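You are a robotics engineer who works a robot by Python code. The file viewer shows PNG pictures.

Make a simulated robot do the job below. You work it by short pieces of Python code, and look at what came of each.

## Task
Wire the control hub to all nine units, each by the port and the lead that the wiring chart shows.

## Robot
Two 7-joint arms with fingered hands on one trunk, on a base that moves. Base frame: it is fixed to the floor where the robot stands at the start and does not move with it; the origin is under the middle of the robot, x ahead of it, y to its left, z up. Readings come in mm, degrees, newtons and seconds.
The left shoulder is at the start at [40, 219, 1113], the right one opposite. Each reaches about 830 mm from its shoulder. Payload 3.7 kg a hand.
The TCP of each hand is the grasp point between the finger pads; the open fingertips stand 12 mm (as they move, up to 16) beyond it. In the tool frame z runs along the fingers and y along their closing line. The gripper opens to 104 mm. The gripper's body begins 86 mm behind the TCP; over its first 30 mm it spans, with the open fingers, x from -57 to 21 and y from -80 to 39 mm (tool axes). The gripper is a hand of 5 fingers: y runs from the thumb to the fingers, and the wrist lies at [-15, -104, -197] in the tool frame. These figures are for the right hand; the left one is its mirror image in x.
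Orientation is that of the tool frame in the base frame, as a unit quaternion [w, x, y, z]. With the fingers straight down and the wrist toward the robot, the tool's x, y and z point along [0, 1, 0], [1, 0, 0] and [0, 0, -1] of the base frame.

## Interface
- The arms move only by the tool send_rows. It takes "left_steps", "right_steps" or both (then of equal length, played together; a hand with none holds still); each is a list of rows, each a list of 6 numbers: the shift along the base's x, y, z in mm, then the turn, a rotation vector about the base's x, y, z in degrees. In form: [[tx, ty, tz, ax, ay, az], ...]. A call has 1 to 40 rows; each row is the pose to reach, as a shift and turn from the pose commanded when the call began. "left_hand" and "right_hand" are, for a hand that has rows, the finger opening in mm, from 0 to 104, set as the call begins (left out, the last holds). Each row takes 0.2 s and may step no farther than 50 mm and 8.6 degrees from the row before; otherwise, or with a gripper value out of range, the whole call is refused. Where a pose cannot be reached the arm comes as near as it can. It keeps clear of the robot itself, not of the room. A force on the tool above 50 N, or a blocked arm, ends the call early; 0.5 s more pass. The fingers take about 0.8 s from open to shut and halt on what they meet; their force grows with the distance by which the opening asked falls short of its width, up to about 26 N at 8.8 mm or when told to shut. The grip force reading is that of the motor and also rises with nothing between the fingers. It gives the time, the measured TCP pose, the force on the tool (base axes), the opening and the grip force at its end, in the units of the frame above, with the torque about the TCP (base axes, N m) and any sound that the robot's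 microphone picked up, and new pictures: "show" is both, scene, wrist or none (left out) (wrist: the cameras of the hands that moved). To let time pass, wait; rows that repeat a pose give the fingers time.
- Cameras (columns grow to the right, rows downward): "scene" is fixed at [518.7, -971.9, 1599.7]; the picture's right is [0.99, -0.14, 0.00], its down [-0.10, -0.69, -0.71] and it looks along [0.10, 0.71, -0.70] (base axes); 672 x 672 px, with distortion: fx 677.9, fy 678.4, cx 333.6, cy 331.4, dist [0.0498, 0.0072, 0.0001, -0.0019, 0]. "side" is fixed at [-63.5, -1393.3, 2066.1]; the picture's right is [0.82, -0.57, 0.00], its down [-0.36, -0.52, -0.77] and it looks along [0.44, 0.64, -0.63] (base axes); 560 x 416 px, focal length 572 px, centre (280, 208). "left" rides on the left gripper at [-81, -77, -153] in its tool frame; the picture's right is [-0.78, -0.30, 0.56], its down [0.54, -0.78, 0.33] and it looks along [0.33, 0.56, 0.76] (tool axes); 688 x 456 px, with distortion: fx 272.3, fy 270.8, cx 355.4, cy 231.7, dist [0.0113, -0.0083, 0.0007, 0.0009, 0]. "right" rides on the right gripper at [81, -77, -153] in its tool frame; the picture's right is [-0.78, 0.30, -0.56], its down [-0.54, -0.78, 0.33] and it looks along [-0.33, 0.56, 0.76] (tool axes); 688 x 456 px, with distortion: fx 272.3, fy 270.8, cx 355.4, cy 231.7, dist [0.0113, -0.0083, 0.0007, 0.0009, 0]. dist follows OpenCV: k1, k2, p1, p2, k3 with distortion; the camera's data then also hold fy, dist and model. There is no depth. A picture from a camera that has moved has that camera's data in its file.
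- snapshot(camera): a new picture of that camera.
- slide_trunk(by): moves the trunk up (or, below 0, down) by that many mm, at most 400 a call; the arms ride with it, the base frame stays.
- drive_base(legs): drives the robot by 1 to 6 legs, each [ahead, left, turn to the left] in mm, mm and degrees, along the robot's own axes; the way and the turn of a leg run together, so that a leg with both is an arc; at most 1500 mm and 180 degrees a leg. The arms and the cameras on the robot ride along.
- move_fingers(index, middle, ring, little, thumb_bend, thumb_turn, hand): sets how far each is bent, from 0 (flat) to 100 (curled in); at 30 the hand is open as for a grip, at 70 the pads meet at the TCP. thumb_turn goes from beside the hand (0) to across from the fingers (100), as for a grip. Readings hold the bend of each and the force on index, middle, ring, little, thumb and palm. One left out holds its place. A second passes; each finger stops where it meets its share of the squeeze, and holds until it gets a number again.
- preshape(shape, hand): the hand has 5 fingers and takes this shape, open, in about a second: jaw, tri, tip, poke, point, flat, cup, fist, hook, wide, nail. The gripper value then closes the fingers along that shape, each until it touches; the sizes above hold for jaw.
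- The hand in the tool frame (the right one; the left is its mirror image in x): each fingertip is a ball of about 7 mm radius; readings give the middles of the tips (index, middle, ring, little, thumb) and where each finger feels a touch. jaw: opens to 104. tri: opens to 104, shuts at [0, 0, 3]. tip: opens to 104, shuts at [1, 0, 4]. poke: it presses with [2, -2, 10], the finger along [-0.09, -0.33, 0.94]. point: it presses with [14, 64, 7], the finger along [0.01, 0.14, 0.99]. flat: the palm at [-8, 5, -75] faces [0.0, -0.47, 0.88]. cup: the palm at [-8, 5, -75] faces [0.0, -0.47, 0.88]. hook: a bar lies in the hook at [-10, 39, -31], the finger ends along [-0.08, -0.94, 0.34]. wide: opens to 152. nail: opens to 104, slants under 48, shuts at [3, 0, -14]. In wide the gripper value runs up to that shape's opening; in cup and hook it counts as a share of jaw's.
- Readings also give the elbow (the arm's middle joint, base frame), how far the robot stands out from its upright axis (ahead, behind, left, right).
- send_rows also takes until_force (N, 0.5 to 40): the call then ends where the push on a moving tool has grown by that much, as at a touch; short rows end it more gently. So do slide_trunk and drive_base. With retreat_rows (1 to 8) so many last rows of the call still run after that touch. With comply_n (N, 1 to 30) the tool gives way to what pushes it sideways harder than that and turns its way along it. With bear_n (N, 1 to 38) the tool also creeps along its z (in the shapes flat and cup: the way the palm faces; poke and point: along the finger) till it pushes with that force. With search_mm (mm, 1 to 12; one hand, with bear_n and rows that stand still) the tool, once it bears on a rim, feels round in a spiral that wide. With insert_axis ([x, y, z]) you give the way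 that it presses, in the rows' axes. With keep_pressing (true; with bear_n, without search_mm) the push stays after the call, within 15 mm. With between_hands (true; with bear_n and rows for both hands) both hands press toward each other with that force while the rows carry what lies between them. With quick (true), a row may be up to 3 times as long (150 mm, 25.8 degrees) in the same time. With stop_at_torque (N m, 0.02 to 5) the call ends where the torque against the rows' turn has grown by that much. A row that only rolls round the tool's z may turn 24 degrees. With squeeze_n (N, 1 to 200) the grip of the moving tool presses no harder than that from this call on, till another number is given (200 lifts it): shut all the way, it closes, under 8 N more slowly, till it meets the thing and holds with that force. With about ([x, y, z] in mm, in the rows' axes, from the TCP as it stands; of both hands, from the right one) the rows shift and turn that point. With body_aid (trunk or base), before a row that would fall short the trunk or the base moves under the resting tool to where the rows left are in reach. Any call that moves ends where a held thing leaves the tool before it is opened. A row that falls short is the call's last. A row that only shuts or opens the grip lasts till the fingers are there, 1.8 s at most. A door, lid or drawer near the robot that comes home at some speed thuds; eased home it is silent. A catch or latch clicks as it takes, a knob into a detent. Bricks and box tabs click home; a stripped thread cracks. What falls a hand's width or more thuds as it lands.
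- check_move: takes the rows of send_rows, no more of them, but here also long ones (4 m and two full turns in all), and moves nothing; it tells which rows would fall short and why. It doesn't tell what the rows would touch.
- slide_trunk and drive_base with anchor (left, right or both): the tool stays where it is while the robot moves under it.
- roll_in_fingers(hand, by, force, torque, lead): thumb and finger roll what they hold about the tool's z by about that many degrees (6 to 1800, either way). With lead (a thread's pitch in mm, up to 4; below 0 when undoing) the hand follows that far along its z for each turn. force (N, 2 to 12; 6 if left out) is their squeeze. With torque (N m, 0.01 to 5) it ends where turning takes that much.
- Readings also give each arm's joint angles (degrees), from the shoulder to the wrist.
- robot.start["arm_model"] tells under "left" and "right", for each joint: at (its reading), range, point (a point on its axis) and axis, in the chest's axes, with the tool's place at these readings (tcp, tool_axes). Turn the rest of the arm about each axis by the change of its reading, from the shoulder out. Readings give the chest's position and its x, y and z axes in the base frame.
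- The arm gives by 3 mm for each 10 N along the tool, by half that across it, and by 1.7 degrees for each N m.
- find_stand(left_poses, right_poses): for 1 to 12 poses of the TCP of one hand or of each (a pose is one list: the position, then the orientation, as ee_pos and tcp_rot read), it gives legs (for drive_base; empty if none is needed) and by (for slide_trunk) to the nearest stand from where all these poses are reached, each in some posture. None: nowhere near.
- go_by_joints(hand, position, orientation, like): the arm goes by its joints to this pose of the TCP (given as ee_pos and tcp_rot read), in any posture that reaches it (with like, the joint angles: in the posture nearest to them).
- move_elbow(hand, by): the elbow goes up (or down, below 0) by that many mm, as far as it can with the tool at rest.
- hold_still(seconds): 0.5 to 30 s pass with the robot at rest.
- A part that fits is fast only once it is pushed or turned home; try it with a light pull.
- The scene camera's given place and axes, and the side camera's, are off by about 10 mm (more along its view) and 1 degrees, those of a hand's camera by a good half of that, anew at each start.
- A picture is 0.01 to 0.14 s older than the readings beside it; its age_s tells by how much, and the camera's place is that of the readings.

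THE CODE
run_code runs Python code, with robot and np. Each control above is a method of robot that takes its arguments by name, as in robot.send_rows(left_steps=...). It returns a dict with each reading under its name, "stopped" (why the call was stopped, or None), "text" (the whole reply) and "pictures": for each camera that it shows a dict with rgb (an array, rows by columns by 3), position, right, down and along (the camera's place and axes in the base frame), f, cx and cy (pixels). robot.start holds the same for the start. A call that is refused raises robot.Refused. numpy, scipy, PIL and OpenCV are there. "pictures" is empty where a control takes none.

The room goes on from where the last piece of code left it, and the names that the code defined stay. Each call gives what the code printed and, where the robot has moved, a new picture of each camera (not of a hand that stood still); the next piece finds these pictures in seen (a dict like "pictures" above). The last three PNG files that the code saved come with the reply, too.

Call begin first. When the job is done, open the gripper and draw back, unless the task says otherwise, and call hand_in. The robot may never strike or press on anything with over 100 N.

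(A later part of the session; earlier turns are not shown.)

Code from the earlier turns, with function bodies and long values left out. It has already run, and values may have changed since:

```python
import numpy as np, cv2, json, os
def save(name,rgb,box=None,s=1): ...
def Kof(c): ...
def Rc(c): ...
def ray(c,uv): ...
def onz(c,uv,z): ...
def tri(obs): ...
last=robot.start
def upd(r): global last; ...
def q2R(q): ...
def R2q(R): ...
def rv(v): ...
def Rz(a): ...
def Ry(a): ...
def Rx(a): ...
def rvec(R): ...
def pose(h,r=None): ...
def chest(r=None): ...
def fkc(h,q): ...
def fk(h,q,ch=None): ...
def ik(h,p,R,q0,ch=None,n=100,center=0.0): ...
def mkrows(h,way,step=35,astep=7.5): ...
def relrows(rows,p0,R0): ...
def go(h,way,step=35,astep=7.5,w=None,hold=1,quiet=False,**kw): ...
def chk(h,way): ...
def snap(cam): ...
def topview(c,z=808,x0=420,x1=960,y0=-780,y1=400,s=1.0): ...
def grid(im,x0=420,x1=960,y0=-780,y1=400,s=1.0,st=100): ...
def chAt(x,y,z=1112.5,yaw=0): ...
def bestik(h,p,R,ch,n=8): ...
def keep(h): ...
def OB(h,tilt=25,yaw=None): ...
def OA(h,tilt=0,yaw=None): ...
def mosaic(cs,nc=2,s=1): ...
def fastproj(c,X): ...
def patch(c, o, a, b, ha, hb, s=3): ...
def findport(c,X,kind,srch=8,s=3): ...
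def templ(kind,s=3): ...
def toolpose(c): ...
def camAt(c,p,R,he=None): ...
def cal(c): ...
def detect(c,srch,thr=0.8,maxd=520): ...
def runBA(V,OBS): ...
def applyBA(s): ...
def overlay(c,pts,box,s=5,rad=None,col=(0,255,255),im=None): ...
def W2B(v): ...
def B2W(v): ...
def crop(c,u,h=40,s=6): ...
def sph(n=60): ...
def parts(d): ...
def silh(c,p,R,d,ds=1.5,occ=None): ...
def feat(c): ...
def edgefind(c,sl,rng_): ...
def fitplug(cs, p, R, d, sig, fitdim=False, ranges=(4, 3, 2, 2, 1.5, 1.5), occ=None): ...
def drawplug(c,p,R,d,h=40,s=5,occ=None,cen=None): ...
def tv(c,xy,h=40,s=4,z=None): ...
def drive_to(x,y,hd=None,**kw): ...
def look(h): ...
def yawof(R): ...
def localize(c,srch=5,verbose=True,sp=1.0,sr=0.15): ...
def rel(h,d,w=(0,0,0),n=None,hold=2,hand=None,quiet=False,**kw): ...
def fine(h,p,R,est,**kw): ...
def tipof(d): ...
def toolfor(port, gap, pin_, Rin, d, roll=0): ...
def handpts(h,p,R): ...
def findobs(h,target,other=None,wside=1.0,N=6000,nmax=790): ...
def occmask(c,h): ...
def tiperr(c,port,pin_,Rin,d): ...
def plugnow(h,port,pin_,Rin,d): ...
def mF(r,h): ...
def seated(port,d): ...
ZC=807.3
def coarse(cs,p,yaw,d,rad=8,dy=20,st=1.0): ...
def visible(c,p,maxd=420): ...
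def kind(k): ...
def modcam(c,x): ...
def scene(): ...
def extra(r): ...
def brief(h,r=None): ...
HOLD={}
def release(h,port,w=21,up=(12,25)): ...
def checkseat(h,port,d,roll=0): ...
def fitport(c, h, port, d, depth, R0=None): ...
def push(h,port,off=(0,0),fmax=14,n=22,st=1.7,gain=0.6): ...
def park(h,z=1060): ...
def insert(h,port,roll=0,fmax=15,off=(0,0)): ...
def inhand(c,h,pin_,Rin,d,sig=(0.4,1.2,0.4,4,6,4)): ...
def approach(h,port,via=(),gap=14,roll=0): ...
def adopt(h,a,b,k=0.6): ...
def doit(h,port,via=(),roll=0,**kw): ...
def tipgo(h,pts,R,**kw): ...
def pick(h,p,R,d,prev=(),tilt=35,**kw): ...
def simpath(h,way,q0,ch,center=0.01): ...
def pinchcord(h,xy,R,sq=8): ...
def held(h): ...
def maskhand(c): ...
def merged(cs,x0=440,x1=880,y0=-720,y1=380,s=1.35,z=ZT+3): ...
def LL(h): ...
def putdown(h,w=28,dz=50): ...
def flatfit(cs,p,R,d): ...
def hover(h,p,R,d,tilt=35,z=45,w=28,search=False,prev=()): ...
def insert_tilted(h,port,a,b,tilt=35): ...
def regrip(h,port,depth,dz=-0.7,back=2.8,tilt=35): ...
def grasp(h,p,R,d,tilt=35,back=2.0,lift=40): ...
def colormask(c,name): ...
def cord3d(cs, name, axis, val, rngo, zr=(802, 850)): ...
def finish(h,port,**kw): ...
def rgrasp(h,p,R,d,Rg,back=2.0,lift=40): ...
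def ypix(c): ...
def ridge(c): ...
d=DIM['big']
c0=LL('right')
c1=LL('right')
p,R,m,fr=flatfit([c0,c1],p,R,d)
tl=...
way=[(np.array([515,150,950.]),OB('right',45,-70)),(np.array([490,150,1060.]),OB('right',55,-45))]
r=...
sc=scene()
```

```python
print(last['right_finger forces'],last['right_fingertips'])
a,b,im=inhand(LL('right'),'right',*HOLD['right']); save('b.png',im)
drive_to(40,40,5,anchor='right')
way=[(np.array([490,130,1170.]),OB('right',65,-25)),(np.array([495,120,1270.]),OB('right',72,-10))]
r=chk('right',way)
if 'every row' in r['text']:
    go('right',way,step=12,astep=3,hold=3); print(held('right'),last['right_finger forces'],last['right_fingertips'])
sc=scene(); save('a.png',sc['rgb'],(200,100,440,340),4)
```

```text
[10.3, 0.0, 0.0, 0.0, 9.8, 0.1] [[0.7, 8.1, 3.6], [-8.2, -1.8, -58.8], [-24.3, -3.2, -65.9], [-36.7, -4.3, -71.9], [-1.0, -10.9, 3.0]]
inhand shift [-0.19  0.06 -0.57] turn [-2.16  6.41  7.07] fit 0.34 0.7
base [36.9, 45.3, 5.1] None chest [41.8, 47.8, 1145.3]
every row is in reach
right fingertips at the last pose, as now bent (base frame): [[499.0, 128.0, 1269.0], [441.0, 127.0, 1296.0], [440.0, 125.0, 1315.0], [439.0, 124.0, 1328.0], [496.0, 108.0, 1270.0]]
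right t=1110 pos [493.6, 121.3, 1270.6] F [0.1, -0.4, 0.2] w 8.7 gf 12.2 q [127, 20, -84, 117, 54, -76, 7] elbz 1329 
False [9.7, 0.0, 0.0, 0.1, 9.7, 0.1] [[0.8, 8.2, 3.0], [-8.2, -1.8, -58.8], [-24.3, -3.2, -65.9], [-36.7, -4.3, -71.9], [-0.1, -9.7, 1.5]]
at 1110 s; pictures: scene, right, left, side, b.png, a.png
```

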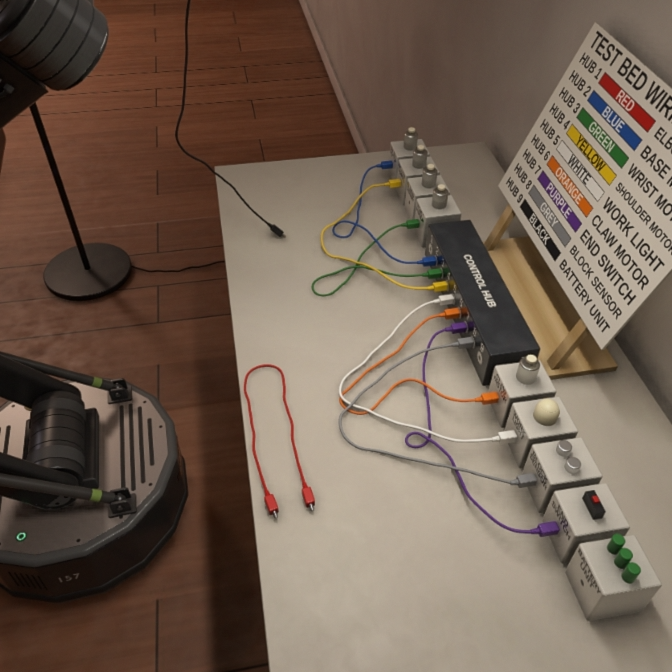

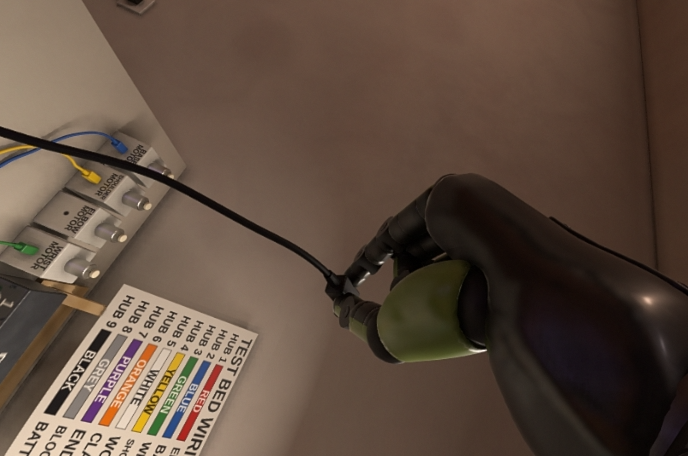

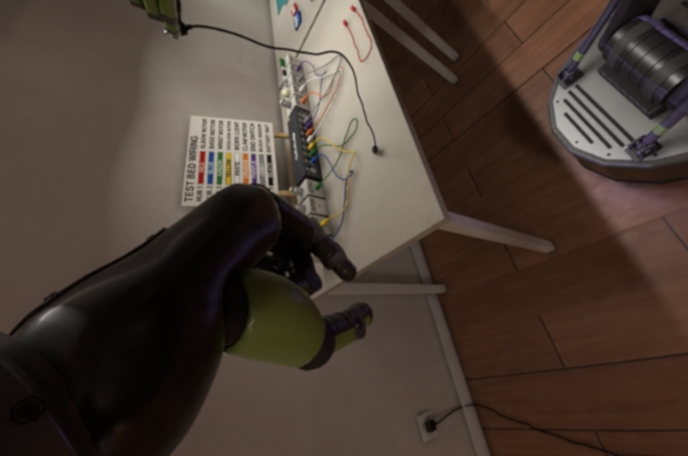

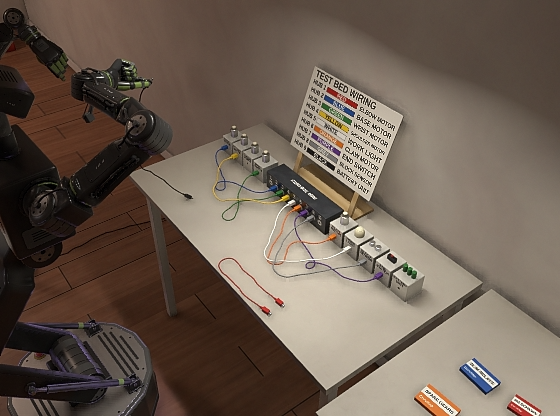

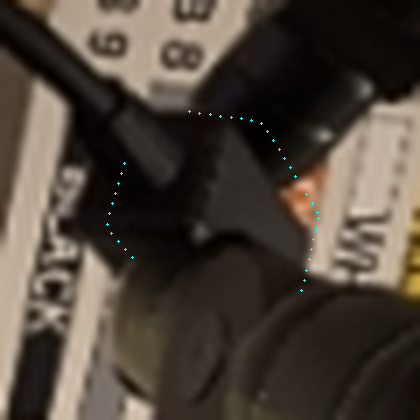

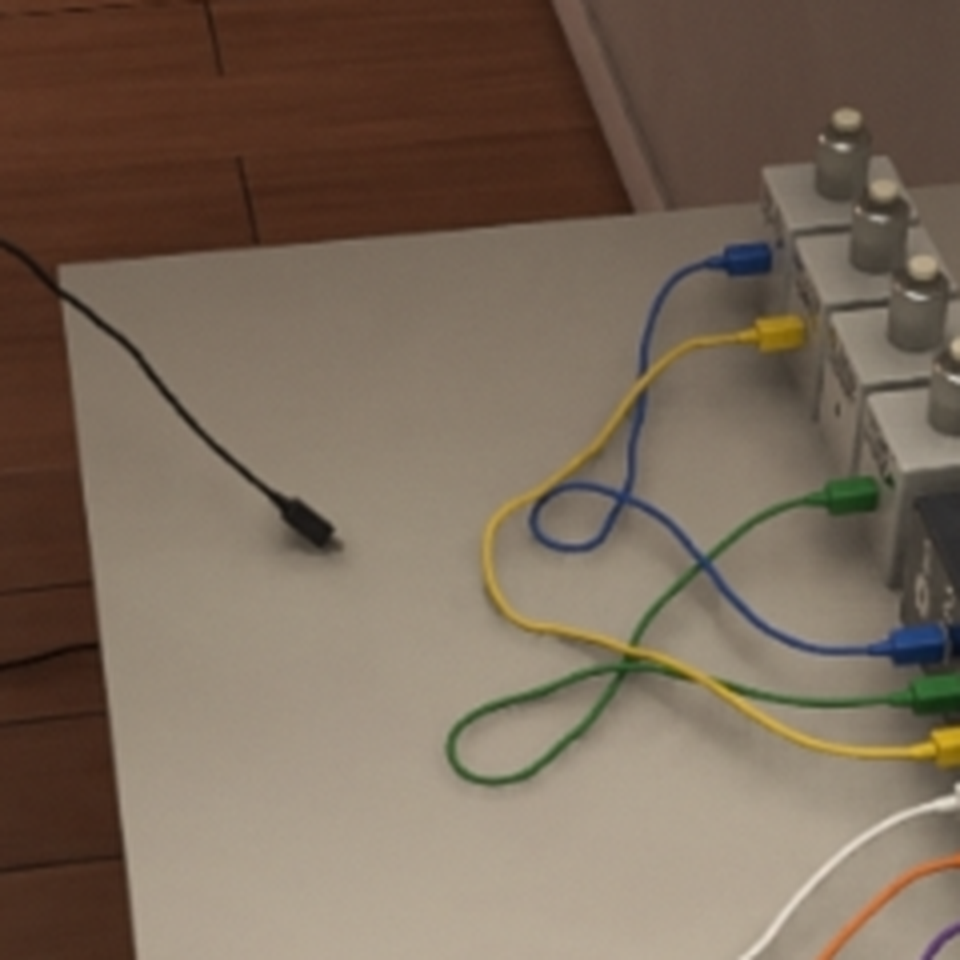

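```python
go('right',[(np.array([600,100,1280.]),OB('right',72,0))],step=15,astep=3,hold=2); print(last['right_finger forces'],last['right_fingertips'],last['right_touch'])
c=look('right'); cl=look('left')
save('a.png',c['rgb'],(295,240,395,340),8); save('b.png',cl['rgb'],(90,0,290,120),5)
```

```text
right t=1113 pos [600.6, 99.4, 1283.1] F [0.6, 0.3, 0.1] w 9.1 gf 11.7 q [119, 30, -85, 102, 60, -51, -19] elbz 1287 
[10.1, 0.2, 0.0, 0.0, 10.1, 0.0] [[0.2, 10.3, 3.2], [-8.2, -1.8, -58.8], [-24.3, -3.2, -65.9], [-36.7, -4.3, -71.9], [0.5, -8.3, 1.8]] [[1.0, 6.0, 3.0], None, None, None, [0.5, -6.9, 1.7]]
at 1113 s; pictures: scene, right, side, a.png, b.png
```

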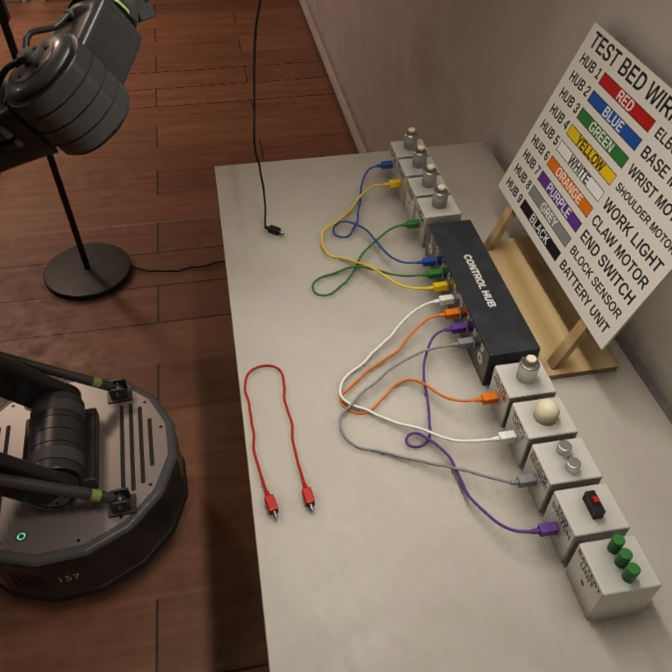

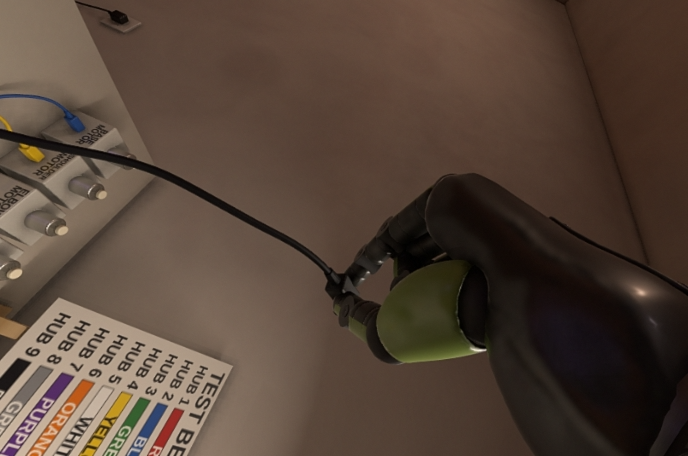

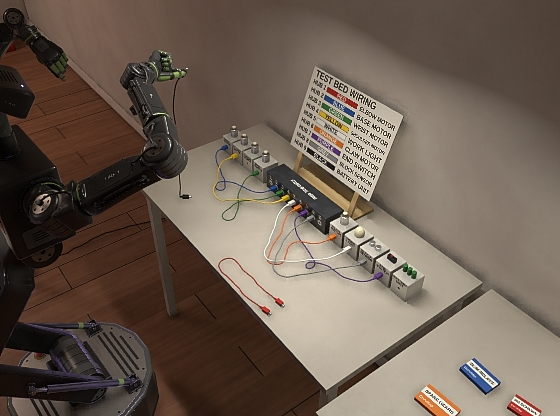

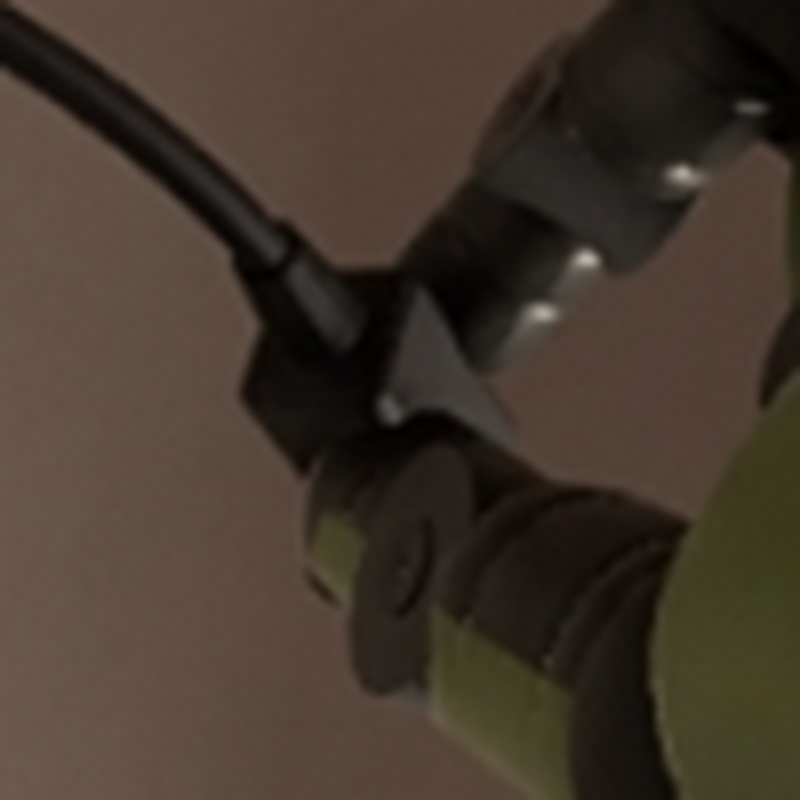

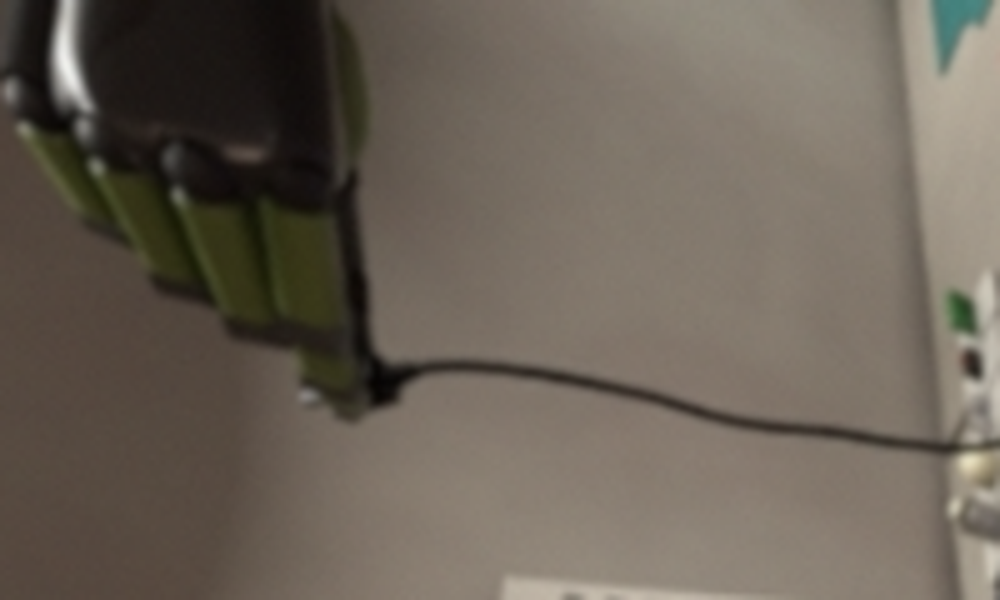

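```python
pin_,Rin,d=HOLD['right']; Tp,TR=c['tool']
def refit(c,h,pits=(-15,0,15),rols=(-90,-60,0,60,90)):
    pin_,Rin,d=HOLD[h]; Tp,TR=c['tool']; res=[]
    for pit in pits:
        for rol in rols:
            o=fitplug([c],Tp+TR@pin_,TR@Rin@Ry(pit)@Rx(rol),d,[2,1,2,10,8,6])
            res.append((o[4]-0.5*o[3],o[3],o[4],o[0],o[1]))
    res.sort(key=lambda t:-t[0])
    for t in res[:4]:
        Rr=Rin.T@TR.T@t[4]; print(np.round(TR.T@(t[3]-Tp),1),'axis',np.round(Rr[:,0],2),'roll',round(np.degrees(np.arctan2(Rr[2,1],Rr[1,1]))),round(t[1],2),round(t[2],2))
    return res[0][3],res[0][4]
pw,Rw=refit(c,'right'); save('a.png',drawplug(c,pw,Rw,d,30,7))
```

```text
[ 2.8 -1.7  5.7] axis [ 0.99 -0.08  0.12] roll 83 0.15 0.82
[ 2.7 -1.6  5.9] axis [ 0.99 -0.08  0.12] roll -97 0.14 0.79
[ 2.3 -1.2  6.8] axis [ 0.99 -0.09  0.12] roll -7 0.2 0.81
[ 2.  -1.6  6.2] axis [ 0.97 -0.15  0.21] roll -97 0.21 0.76
at 1113 s; pictures: a.png
```

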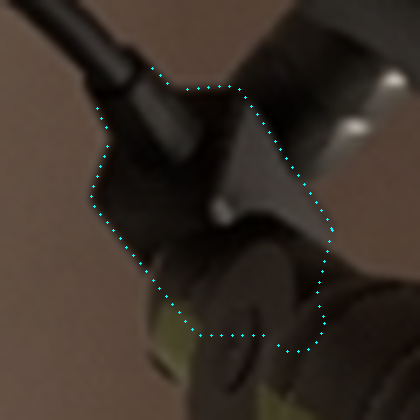

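```python
def gofeas(h,way,**kw):
    r=chk(h,way)
    if 'every row' in r['text']: return go(h,way,**kw)
    raise RuntimeError('not in reach')
gofeas('right',[(np.array([595,-20,1200.]),OB('right',65,-25))],step=20,astep=5,hold=1)
drive_to(45,-110,None); brief('right')
gofeas('right',[(np.array([590,-310,1000.]),OB('right',48,-55))],step=20,astep=5,hold=2); print(last['right_finger forces'],last['right_fingertips'][0],last['right_fingertips'][4])
sc=scene(); save('a.png',sc['rgb'],(200,150,440,390),4)
cl=look('left'); save('b.png',cl['rgb'],(250,0,520,220),3)
```

```text
every row is in reach
right fingertips at the last pose, as now bent (base frame): [[602.0, -13.0, 1195.0], [549.0, -2.0, 1229.0], [549.0, -4.0, 1247.0], [549.0, -5.0, 1260.0], [593.0, -30.0, 1195.0]]
right t=1117 pos [594.3, -20.3, 1196.8] F [1.2, 0.7, 0.2] w 8.4 gf 12.4 q [116, 39, -90, 117, 48, -73, 4] elbz 1265 
base [44.3, -110.3, 2.1] None chest [43.6, -109.9, 1146.5]
right t=1119 pos [594.5, -208.2, 1197.5] F [0.5, 0.4, -0.8] w 8.9 gf 11.6 q [116, 39, -90, 117, 48, -73, 4] elbz 1260 
every row is in reach
right fingertips at the last pose, as now bent (base frame): [[599.0, -306.0, 996.0], [566.0, -279.0, 1045.0], [568.0, -285.0, 1062.0], [569.0, -289.0, 1075.0], [582.0, -316.0, 998.0]]
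right t=1122 pos [588.7, -308.6, 1000.9] F [0.2, -0.1, -0.2] w 8.6 gf 12.1 q [97, 46, -99, 120, 34, -82, 31] elbz 1172 
[9.1, 0.1, 0.1, 0.0, 9.0, 0.1] [2.3, 9.7, 3.3] [2.3, -10.0, 2.3]
at 1122 s; pictures: scene, right, left, side, a.png, b.png
```

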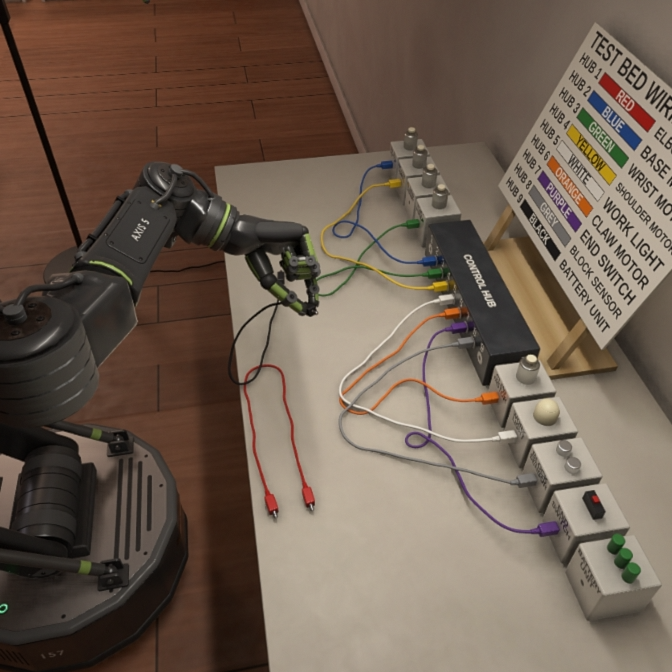

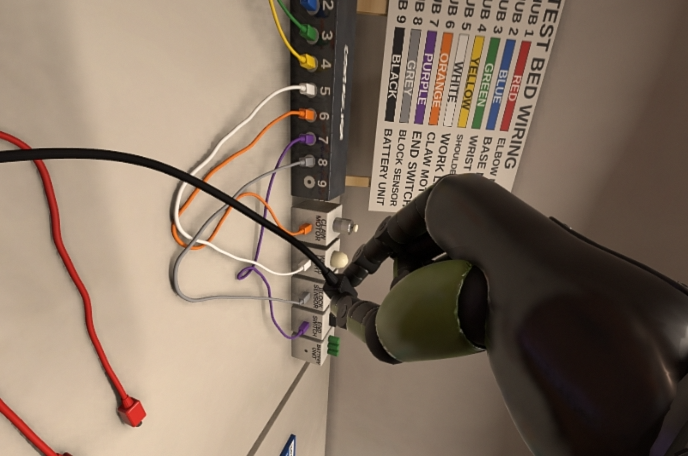

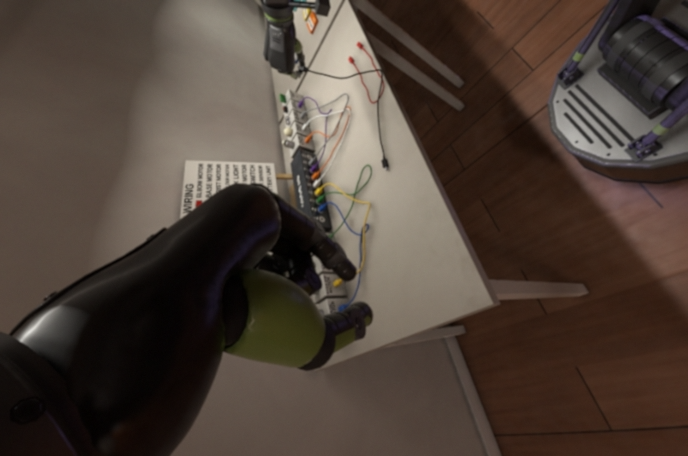

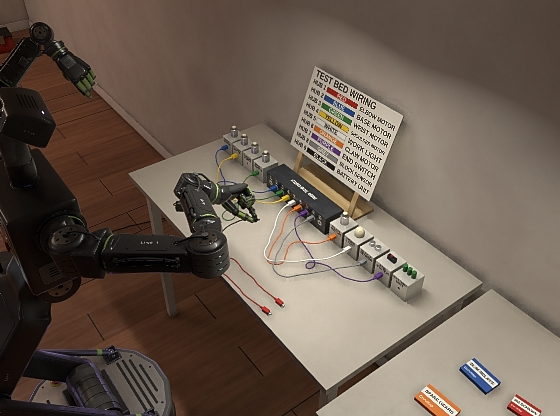

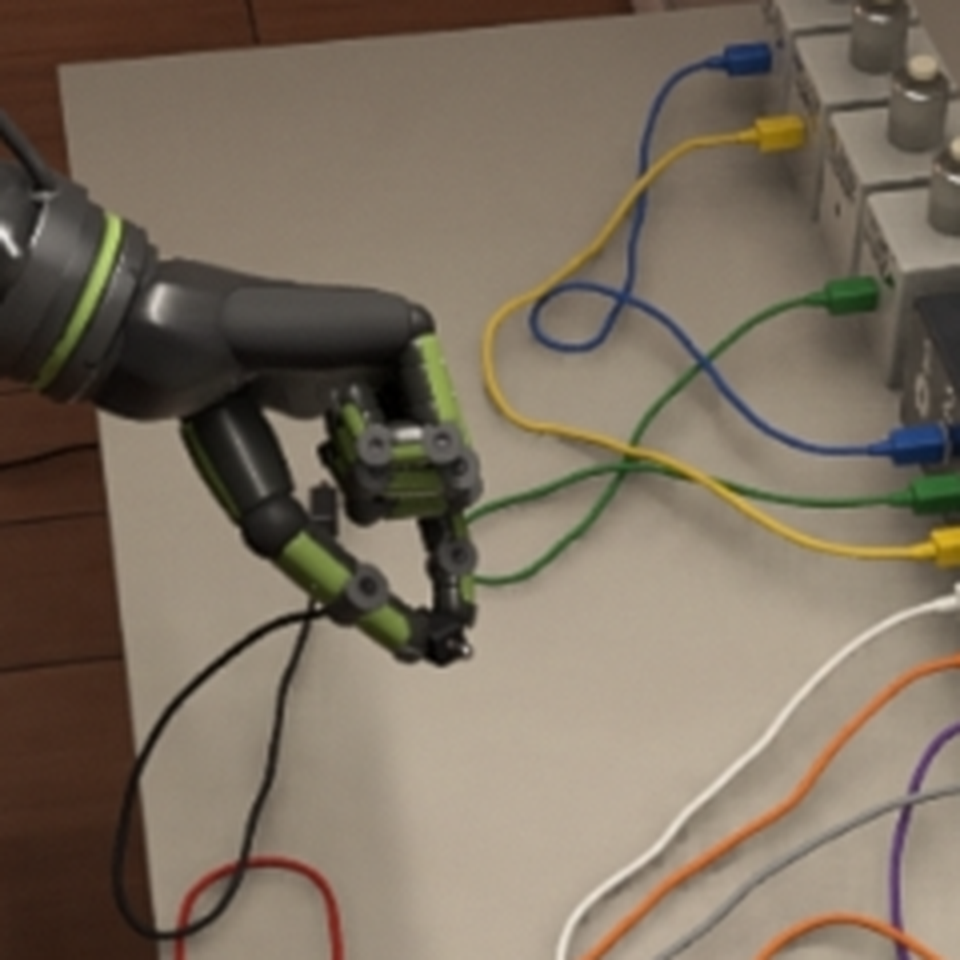

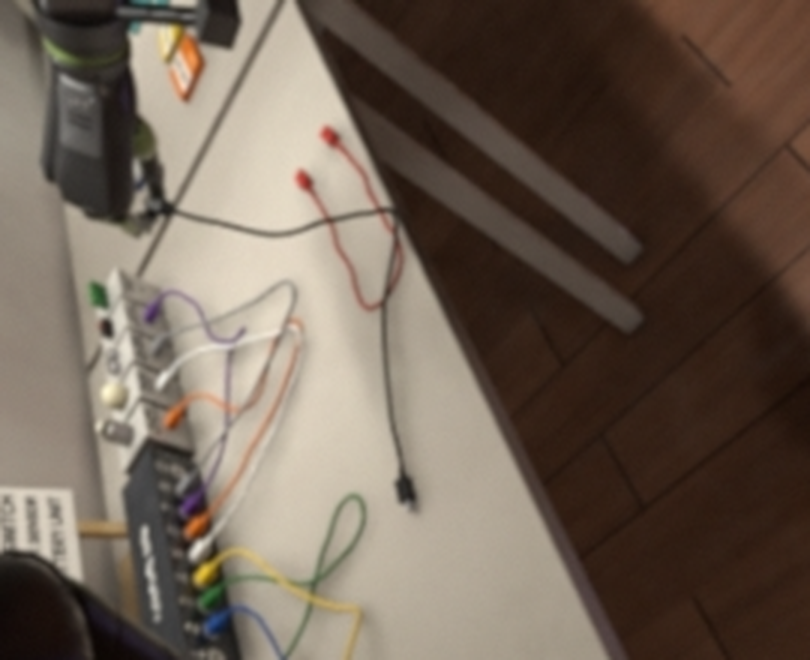

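```python
drive_to(90,-300,None); brief('right')
gofeas('right',[(np.array([650,-570,900.]),OB('right',40,-55)),(np.array([655,-600,845.]),OB('right',35,-55))],step=20,astep=5,hold=3); print(last['right_finger forces'],last['right_fingertips'][0],last['right_fingertips'][4])
c=LL('right'); pw,Rw=refit(c,'right',pits=(-20,-5),rols=(-90,-45,0,45)); sc=scene()
save('a.png',mosaic([drawplug(c,pw,Rw,d,30,7),drawplug(sc,pw,Rw,d,30,7)]))
```

```text
base [94.8, -301.2, 2.0] None chest [88.8, -300.1, 1149.4]
right t=1124 pos [634.3, -495.9, 1001.6] F [0.3, 0.1, -0.2] w 8.7 gf 11.3 q [97, 46, -99, 120, 34, -82, 31] elbz 1173 
every row is in reach
right fingertips at the last pose, as now bent (base frame): [[663.0, -595.0, 841.0], [638.0, -579.0, 897.0], [642.0, -588.0, 913.0], [646.0, -594.0, 924.0], [648.0, -606.0, 842.0]]
right t=1127 pos [655.9, -599.1, 843.8] F [0.4, -0.2, -0.1] w 8.7 gf 11.8 q [80, 60, -103, 105, 27, -49, 31] elbz 1116 
[9.4, 0.0, 0.0, 0.1, 9.2, 0.1] [2.3, 9.7, 3.3] [1.3, -9.8, 2.0]
[ 0.1 -0.9  7.3] axis [ 0.72 -0.31  0.62] roll 33 0.4 0.63
[ 0.8 -1.9  6.6] axis [ 0.82 -0.28  0.5 ] roll -44 0.38 0.6
[ 0.1 -0.4  4. ] axis [ 0.85 -0.09  0.52] roll 0 0.48 0.59
[-0.2 -0.1  5.1] axis [ 0.84 -0.11  0.53] roll -85 0.5 0.58
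at 1127 s; pictures: scene, right, left, side, a.png
```

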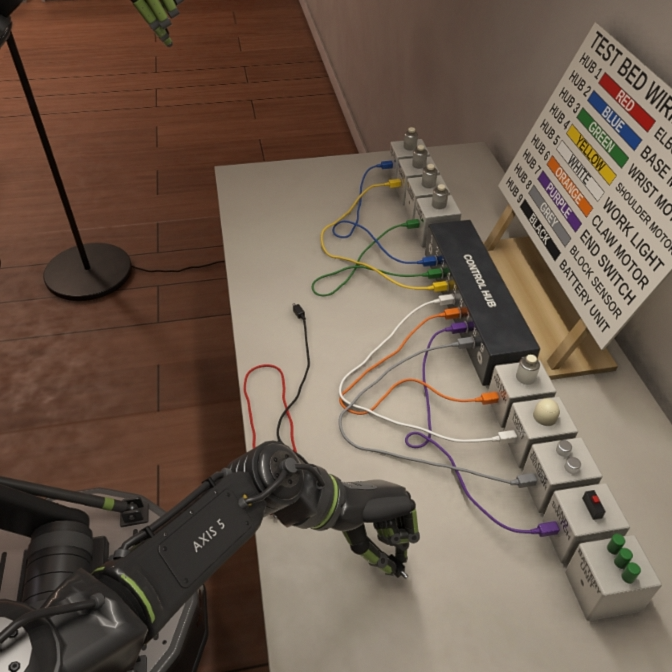

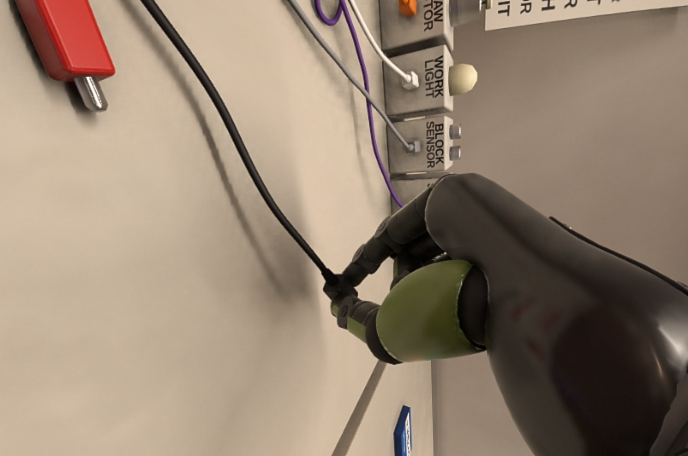

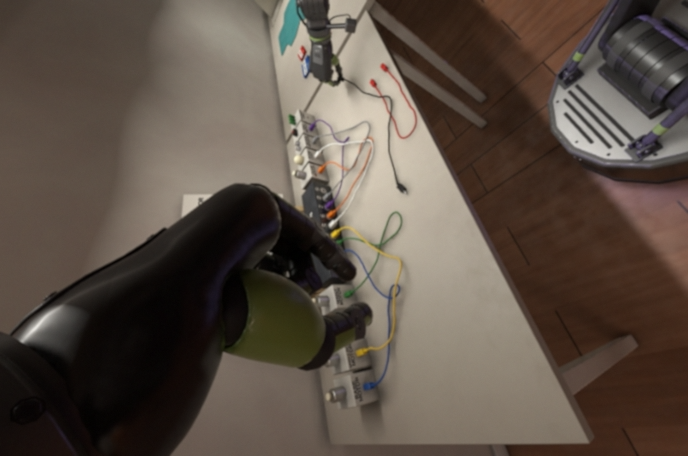

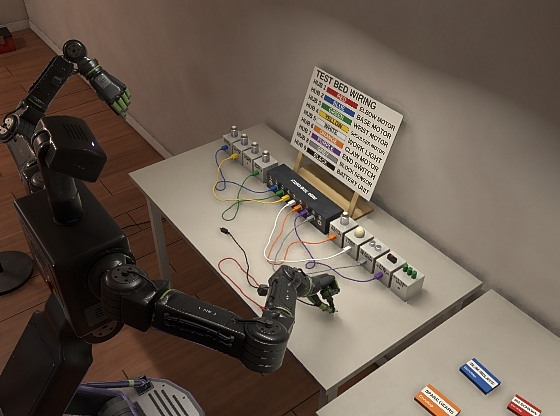

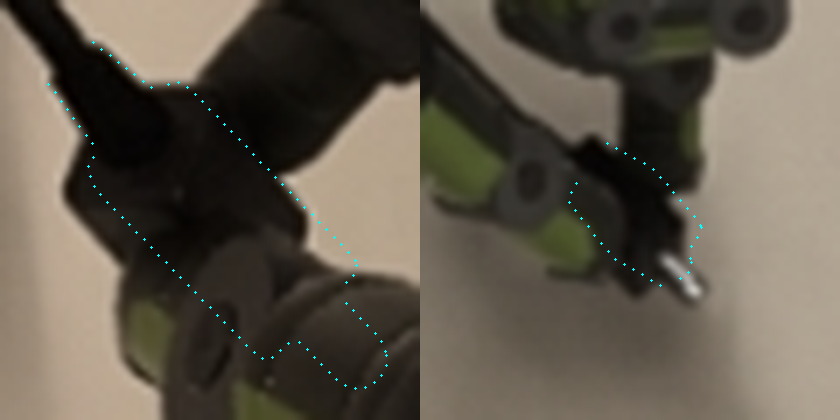

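```python
gofeas('right',[(np.array([665,-610,828.]),OB('right',26,-55))],step=10,astep=4,hold=2)
p0=putdown('right',w=28,dz=50); print(p0)
c1=LL('right'); sc=scene()
p,R=coarse([c1,sc],np.array([p0[0],p0[1],ZC]),-55,d,rad=12,dy=24); p,R,m,fr=flatfit([c1],p,R,d); print(p,yawof(R),m,fr)
save('a.png',mosaic([drawplug(c1,p,R,d,42,5),drawplug(sc,p,R,d,30,7)]))
```

```text
every row is in reach
right fingertips at the last pose, as now bent (base frame): [[672.0, -605.0, 825.0], [652.0, -596.0, 885.0], [658.0, -608.0, 899.0], [662.0, -615.0, 908.0], [657.0, -617.0, 826.0]]
right t=1128 pos [663.9, -610.3, 828.6] F [0.3, -0.3, 0.2] w 8.7 gf 12.2 q [81, 60, -104, 98, 41, -39, 24] elbz 1120 
   >> stopped in row 8 (right hand): the force on the tool changed by as much as was asked; the commanded pose now lies on the row's line, as far along as the tool got
right t=1134 pos [664.2, -611.8, 863.1] F [-0.4, -0.6, -0.1] w 27.3 gf 0.1 q [88, 62, -105, 100, 47, -42, 20] elbz 1136 
[ 664.  -611.1  815. ]
[ 663.38 -611.16  807.3 ] -67.174196235003 0.1268618936788375 1.0
at 1134 s; pictures: scene, right, side, a.png
```

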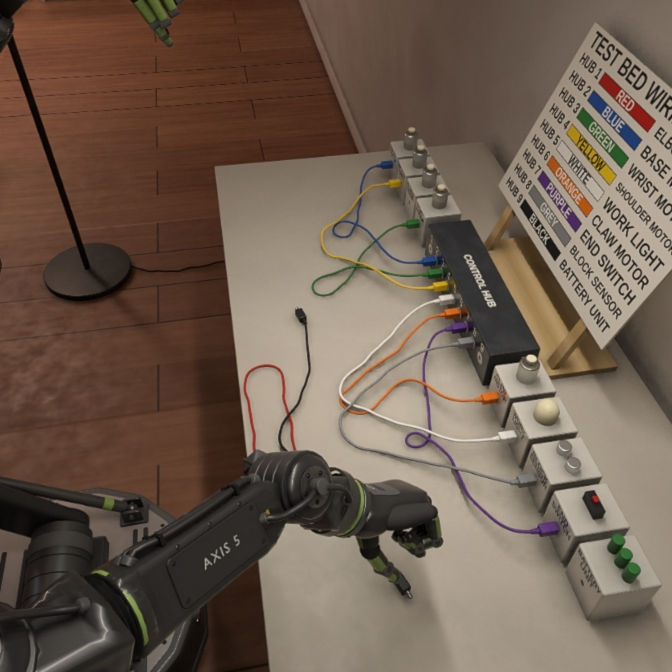

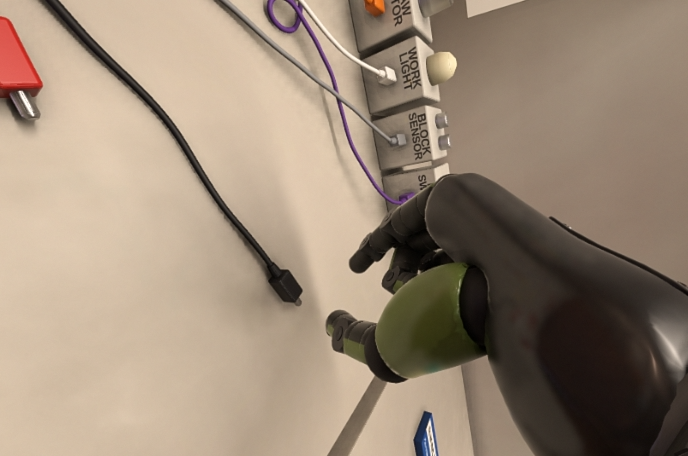

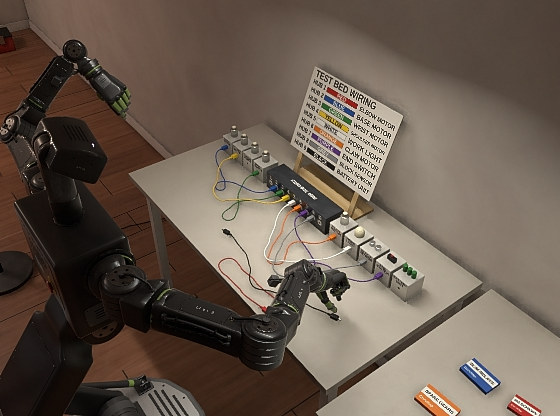

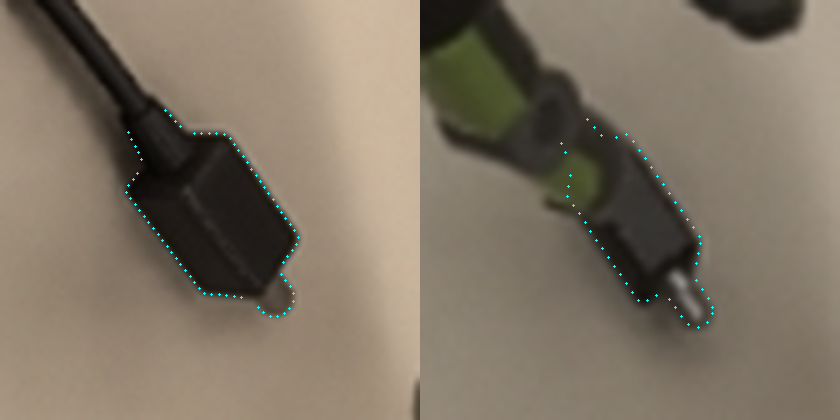

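```python
def firm(h):
    if last[h+'_grip_force']<13:
        r=rel(h,[0,0,0],n=1,hold=3,hand=0,squeeze_n=200,quiet=True); print('firm',r[h+'_grip_force'])
drive_to(170,-400,None,anchor='right')
c1=LL('right')
ims=pick('right',p,R,d,[c1],w=26); print(held('right')); firm('right')
a,b,im=inhand(LL('right'),'right',*HOLD['right']); ims.append(im)
save('a.png',mosaic(ims))
```

```text
base [163.9, -397.7, 2.4] None chest [167.0, -398.4, 1146.9]
right t=1139 pos [660.6, -606.5, 854.3] F [0.8, 0.5, 0.1] w 26.8 gf 0.1 q [79, 47, -102, 120, 23, -83, 52] elbz 1100 
hover fit [ 663.51 -611.7   807.3 ] -67.6 0.2 0.99
   >> stopped in row 7 (right hand): the force on the tool changed by as much as was asked; the commanded pose now lies on the row's line, as far along as the tool got
at grasp, off by [ 0.95 -0.6  -0.02]
prior in hand [ 0.1  -0.7   5.76] w 8.5 [9.4, 0.0, 0.1, 0.0, 8.5, 0.0]
right t=1146 pos [661.6, -607.9, 854.2] F [-0.3, 0.6, -0.5] w 8.5 gf 9.0 q [79, 47, -102, 120, 23, -82, 52] elbz 1103 
inhand shift [-0.32 -0.56 -0.55] turn [-1.32 -2.33 -1.25] fit 0.22 0.78
True
firm 12.0
inhand shift [-0.42 -0.14 -0.41] turn [-2.16 -2.1  -1.96] fit 0.15 0.84
at 1147 s; pictures: scene, right, left, side, a.png
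```

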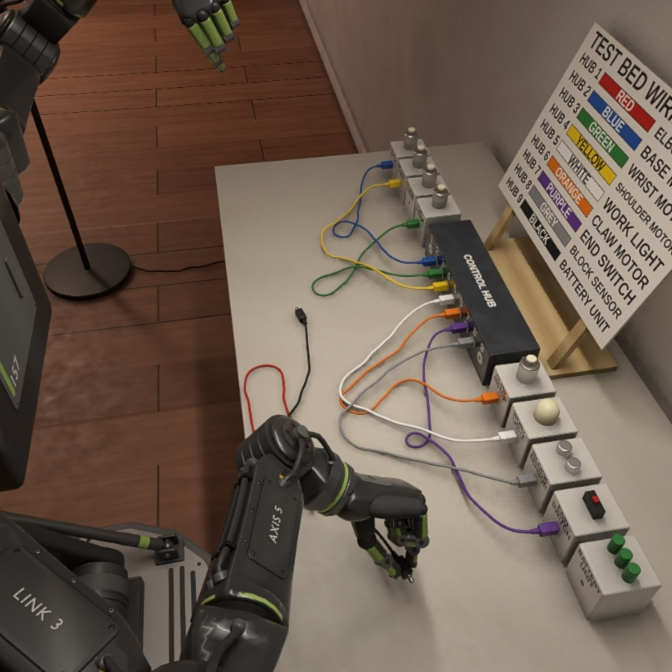

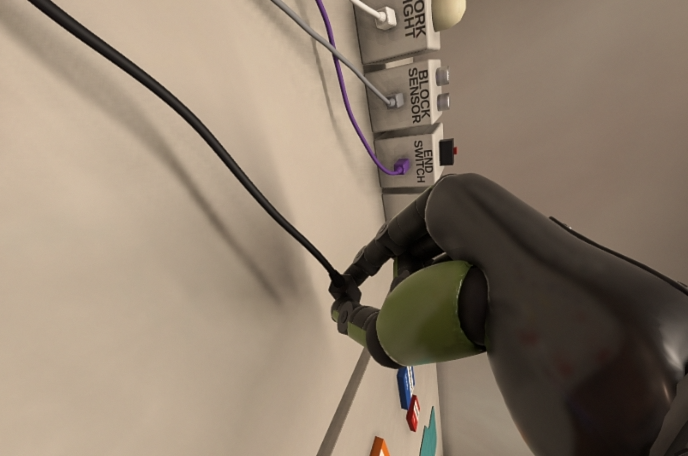

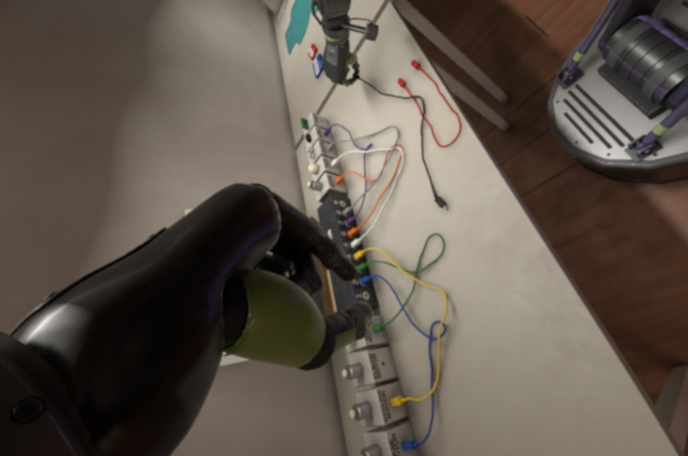

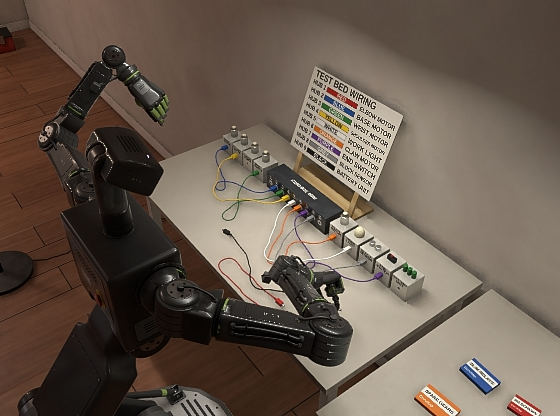

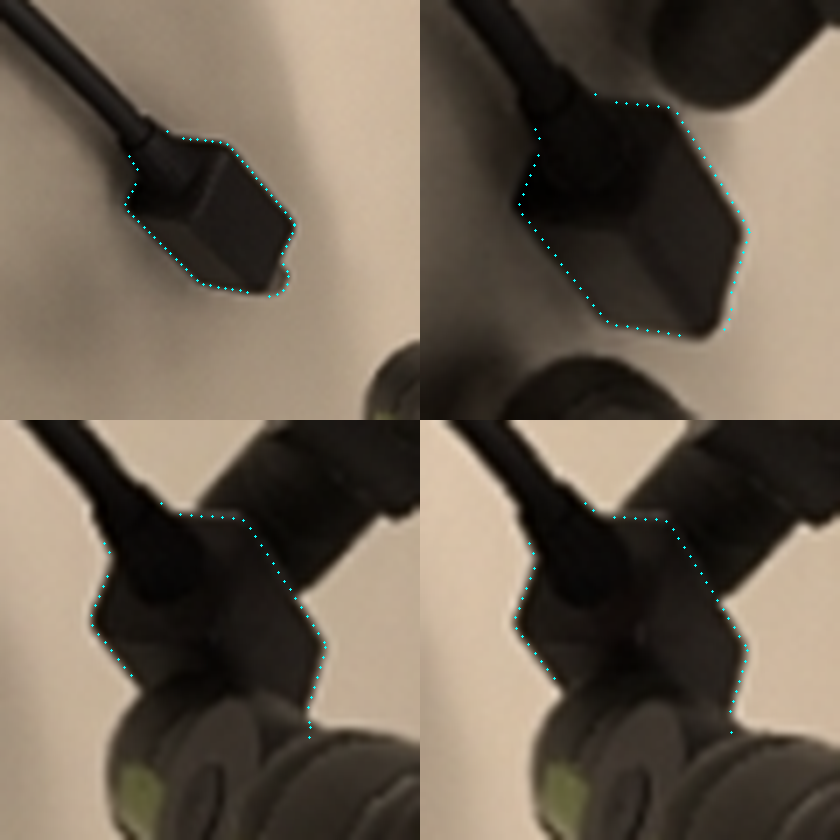

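```python
gofeas('right',[(np.array([680,-645,862.]),OB('right',35,-25))],step=12,astep=4,hold=1)
drive_to(272,-415,None); brief('right')
a,b,im=approach('right','battery'); ims=[im]
save('a.png',mosaic(ims))
```

```text
every row is in reach
right fingertips at the last pose, as now bent (base frame): [[685.0, -639.0, 857.0], [655.0, -637.0, 914.0], [662.0, -642.0, 929.0], [668.0, -646.0, 940.0], [676.0, -659.0, 858.0]]
right t=1150 pos [679.5, -646.0, 861.4] F [0.4, 0.8, -0.3] w 8.5 gf 11.8 q [92, 68, -115, 116, 39, -28, 4] elbz 1142 
base [276.2, -417.6, 2.2] None chest [275.7, -416.8, 1145.7]
right t=1152 pos [788.4, -662.1, 860.6] F [-0.4, 0.4, -0.4] w 8.5 gf 11.8 q [92, 68, -115, 116, 39, -28, 4] elbz 1142 
right t=1154 pos [826.6, -651.3, 842.8] F [-0.1, -0.1, 0.3] w 8.5 gf 11.2 q [87, 62, -110, 94, 125, -24, -98] elbz 1131 
inhand shift [-0.36 -0.11 -0.73] turn [-1.39 -2.32 -2.25] fit 0.18 0.8
at 1154 s; pictures: scene, right, left, side, a.png
```

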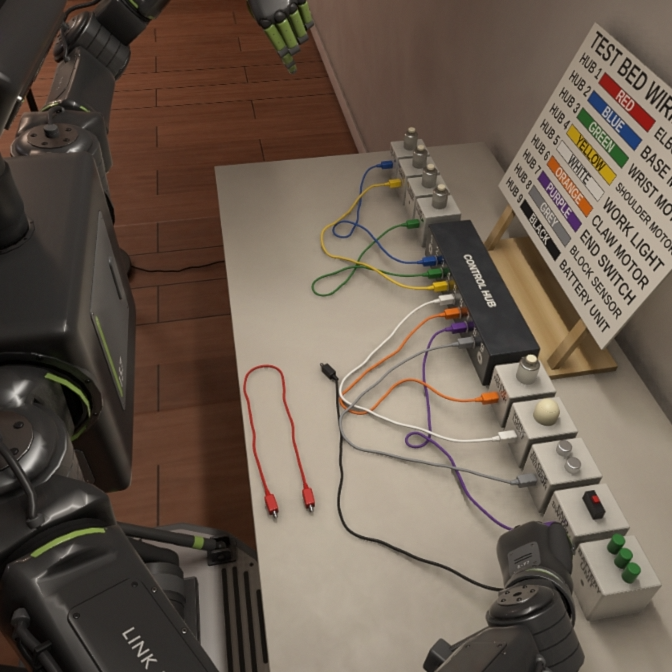

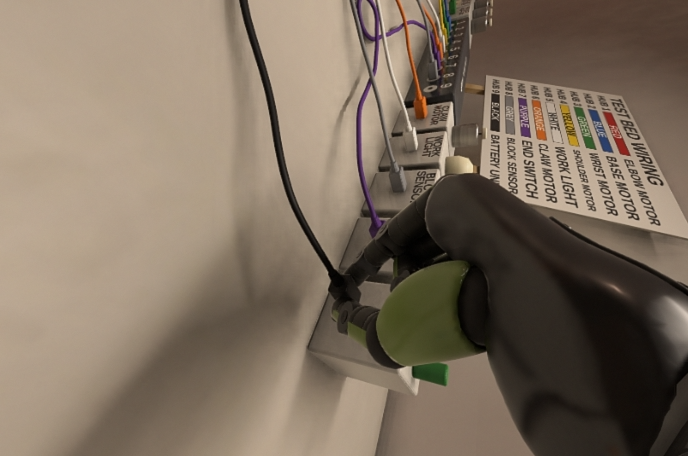

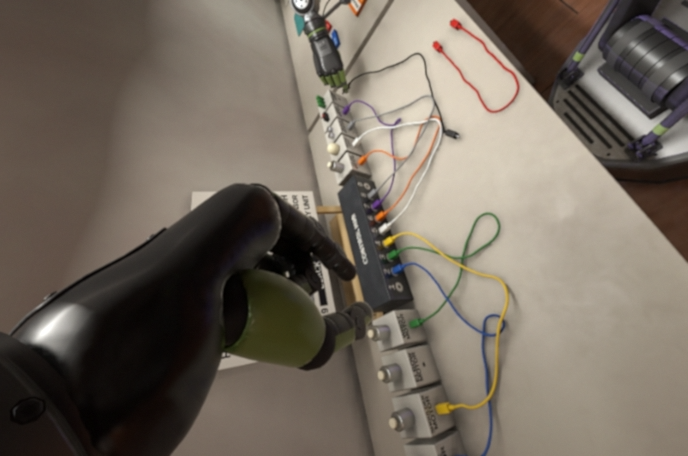

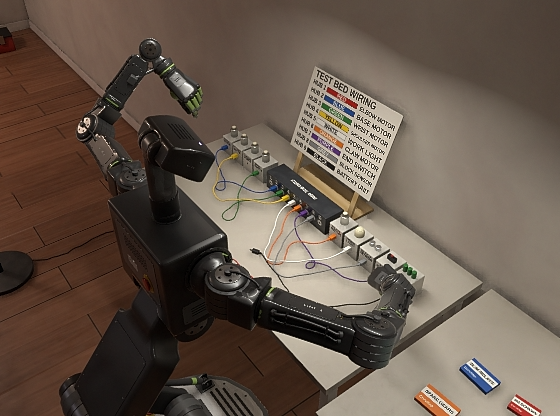

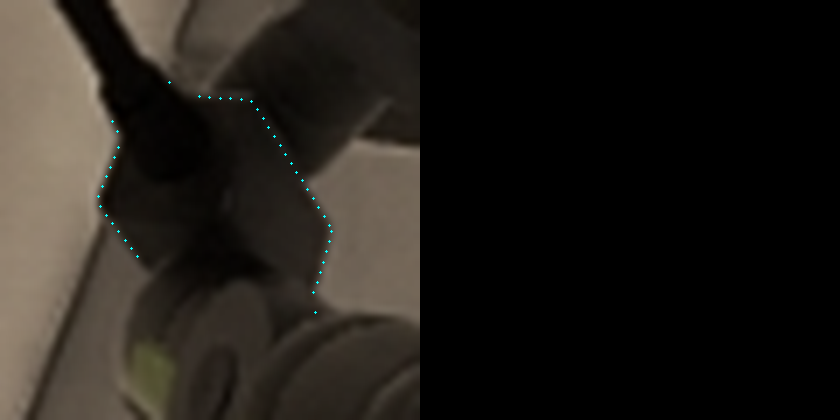

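```python
ims=finish('right','battery')
save('a.png',mosaic(ims))
```

```text
inhand shift [-0.37 -0.13 -0.72] turn [-1.42 -2.31 -2.29] fit 0.15 0.82
   >> heard: snap
[[ -1.4  -0.2   1.6   3.3   4.4   4.8   7.2   7.    8.4   8.7  12.9  13.2]
 [  0.7  -0.3  -0.3  -0.    0.5   0.3  -0.1  -0.6   0.1   0.4  -0.3   0.5]
 [ -0.8  -0.5   0.2  -2.2   0.    0.2  -0.8  -0.1   0.6   0.1   0.9  -0.9]
 [  0.2   0.1  -0.1  -1.9  -3.3  -4.5  -5.3  -6.7  -8.1 -10.2  -8.6 -10.3]
 [ -0.   -0.1   0.   -1.   -0.4  -1.   -0.2  -0.4  -0.1  -0.   -0.3  -1. ]
 [ -0.3   0.2   0.2   0.3   0.2   0.4   0.9   1.1   0.8   1.3   1.    1.4]]
snap
opened [-0.53  0.09 -0.13] [0.0, 0.0, 0.0, 0.0, 0.0, 0.0]
right t=1173 pos [817.9, -652.2, 893.4] F [0.6, 0.1, 0.2] w 20.1 gf 0.0 q [94, 65, -111, 98, 122, -31, -92] elbz 1156 
seat battery [-0.21  0.1   0.09] [-8.27 -0.62 -0.03] 0.13 0.9
at 1173 s; pictures: scene, right, side, a.png
```

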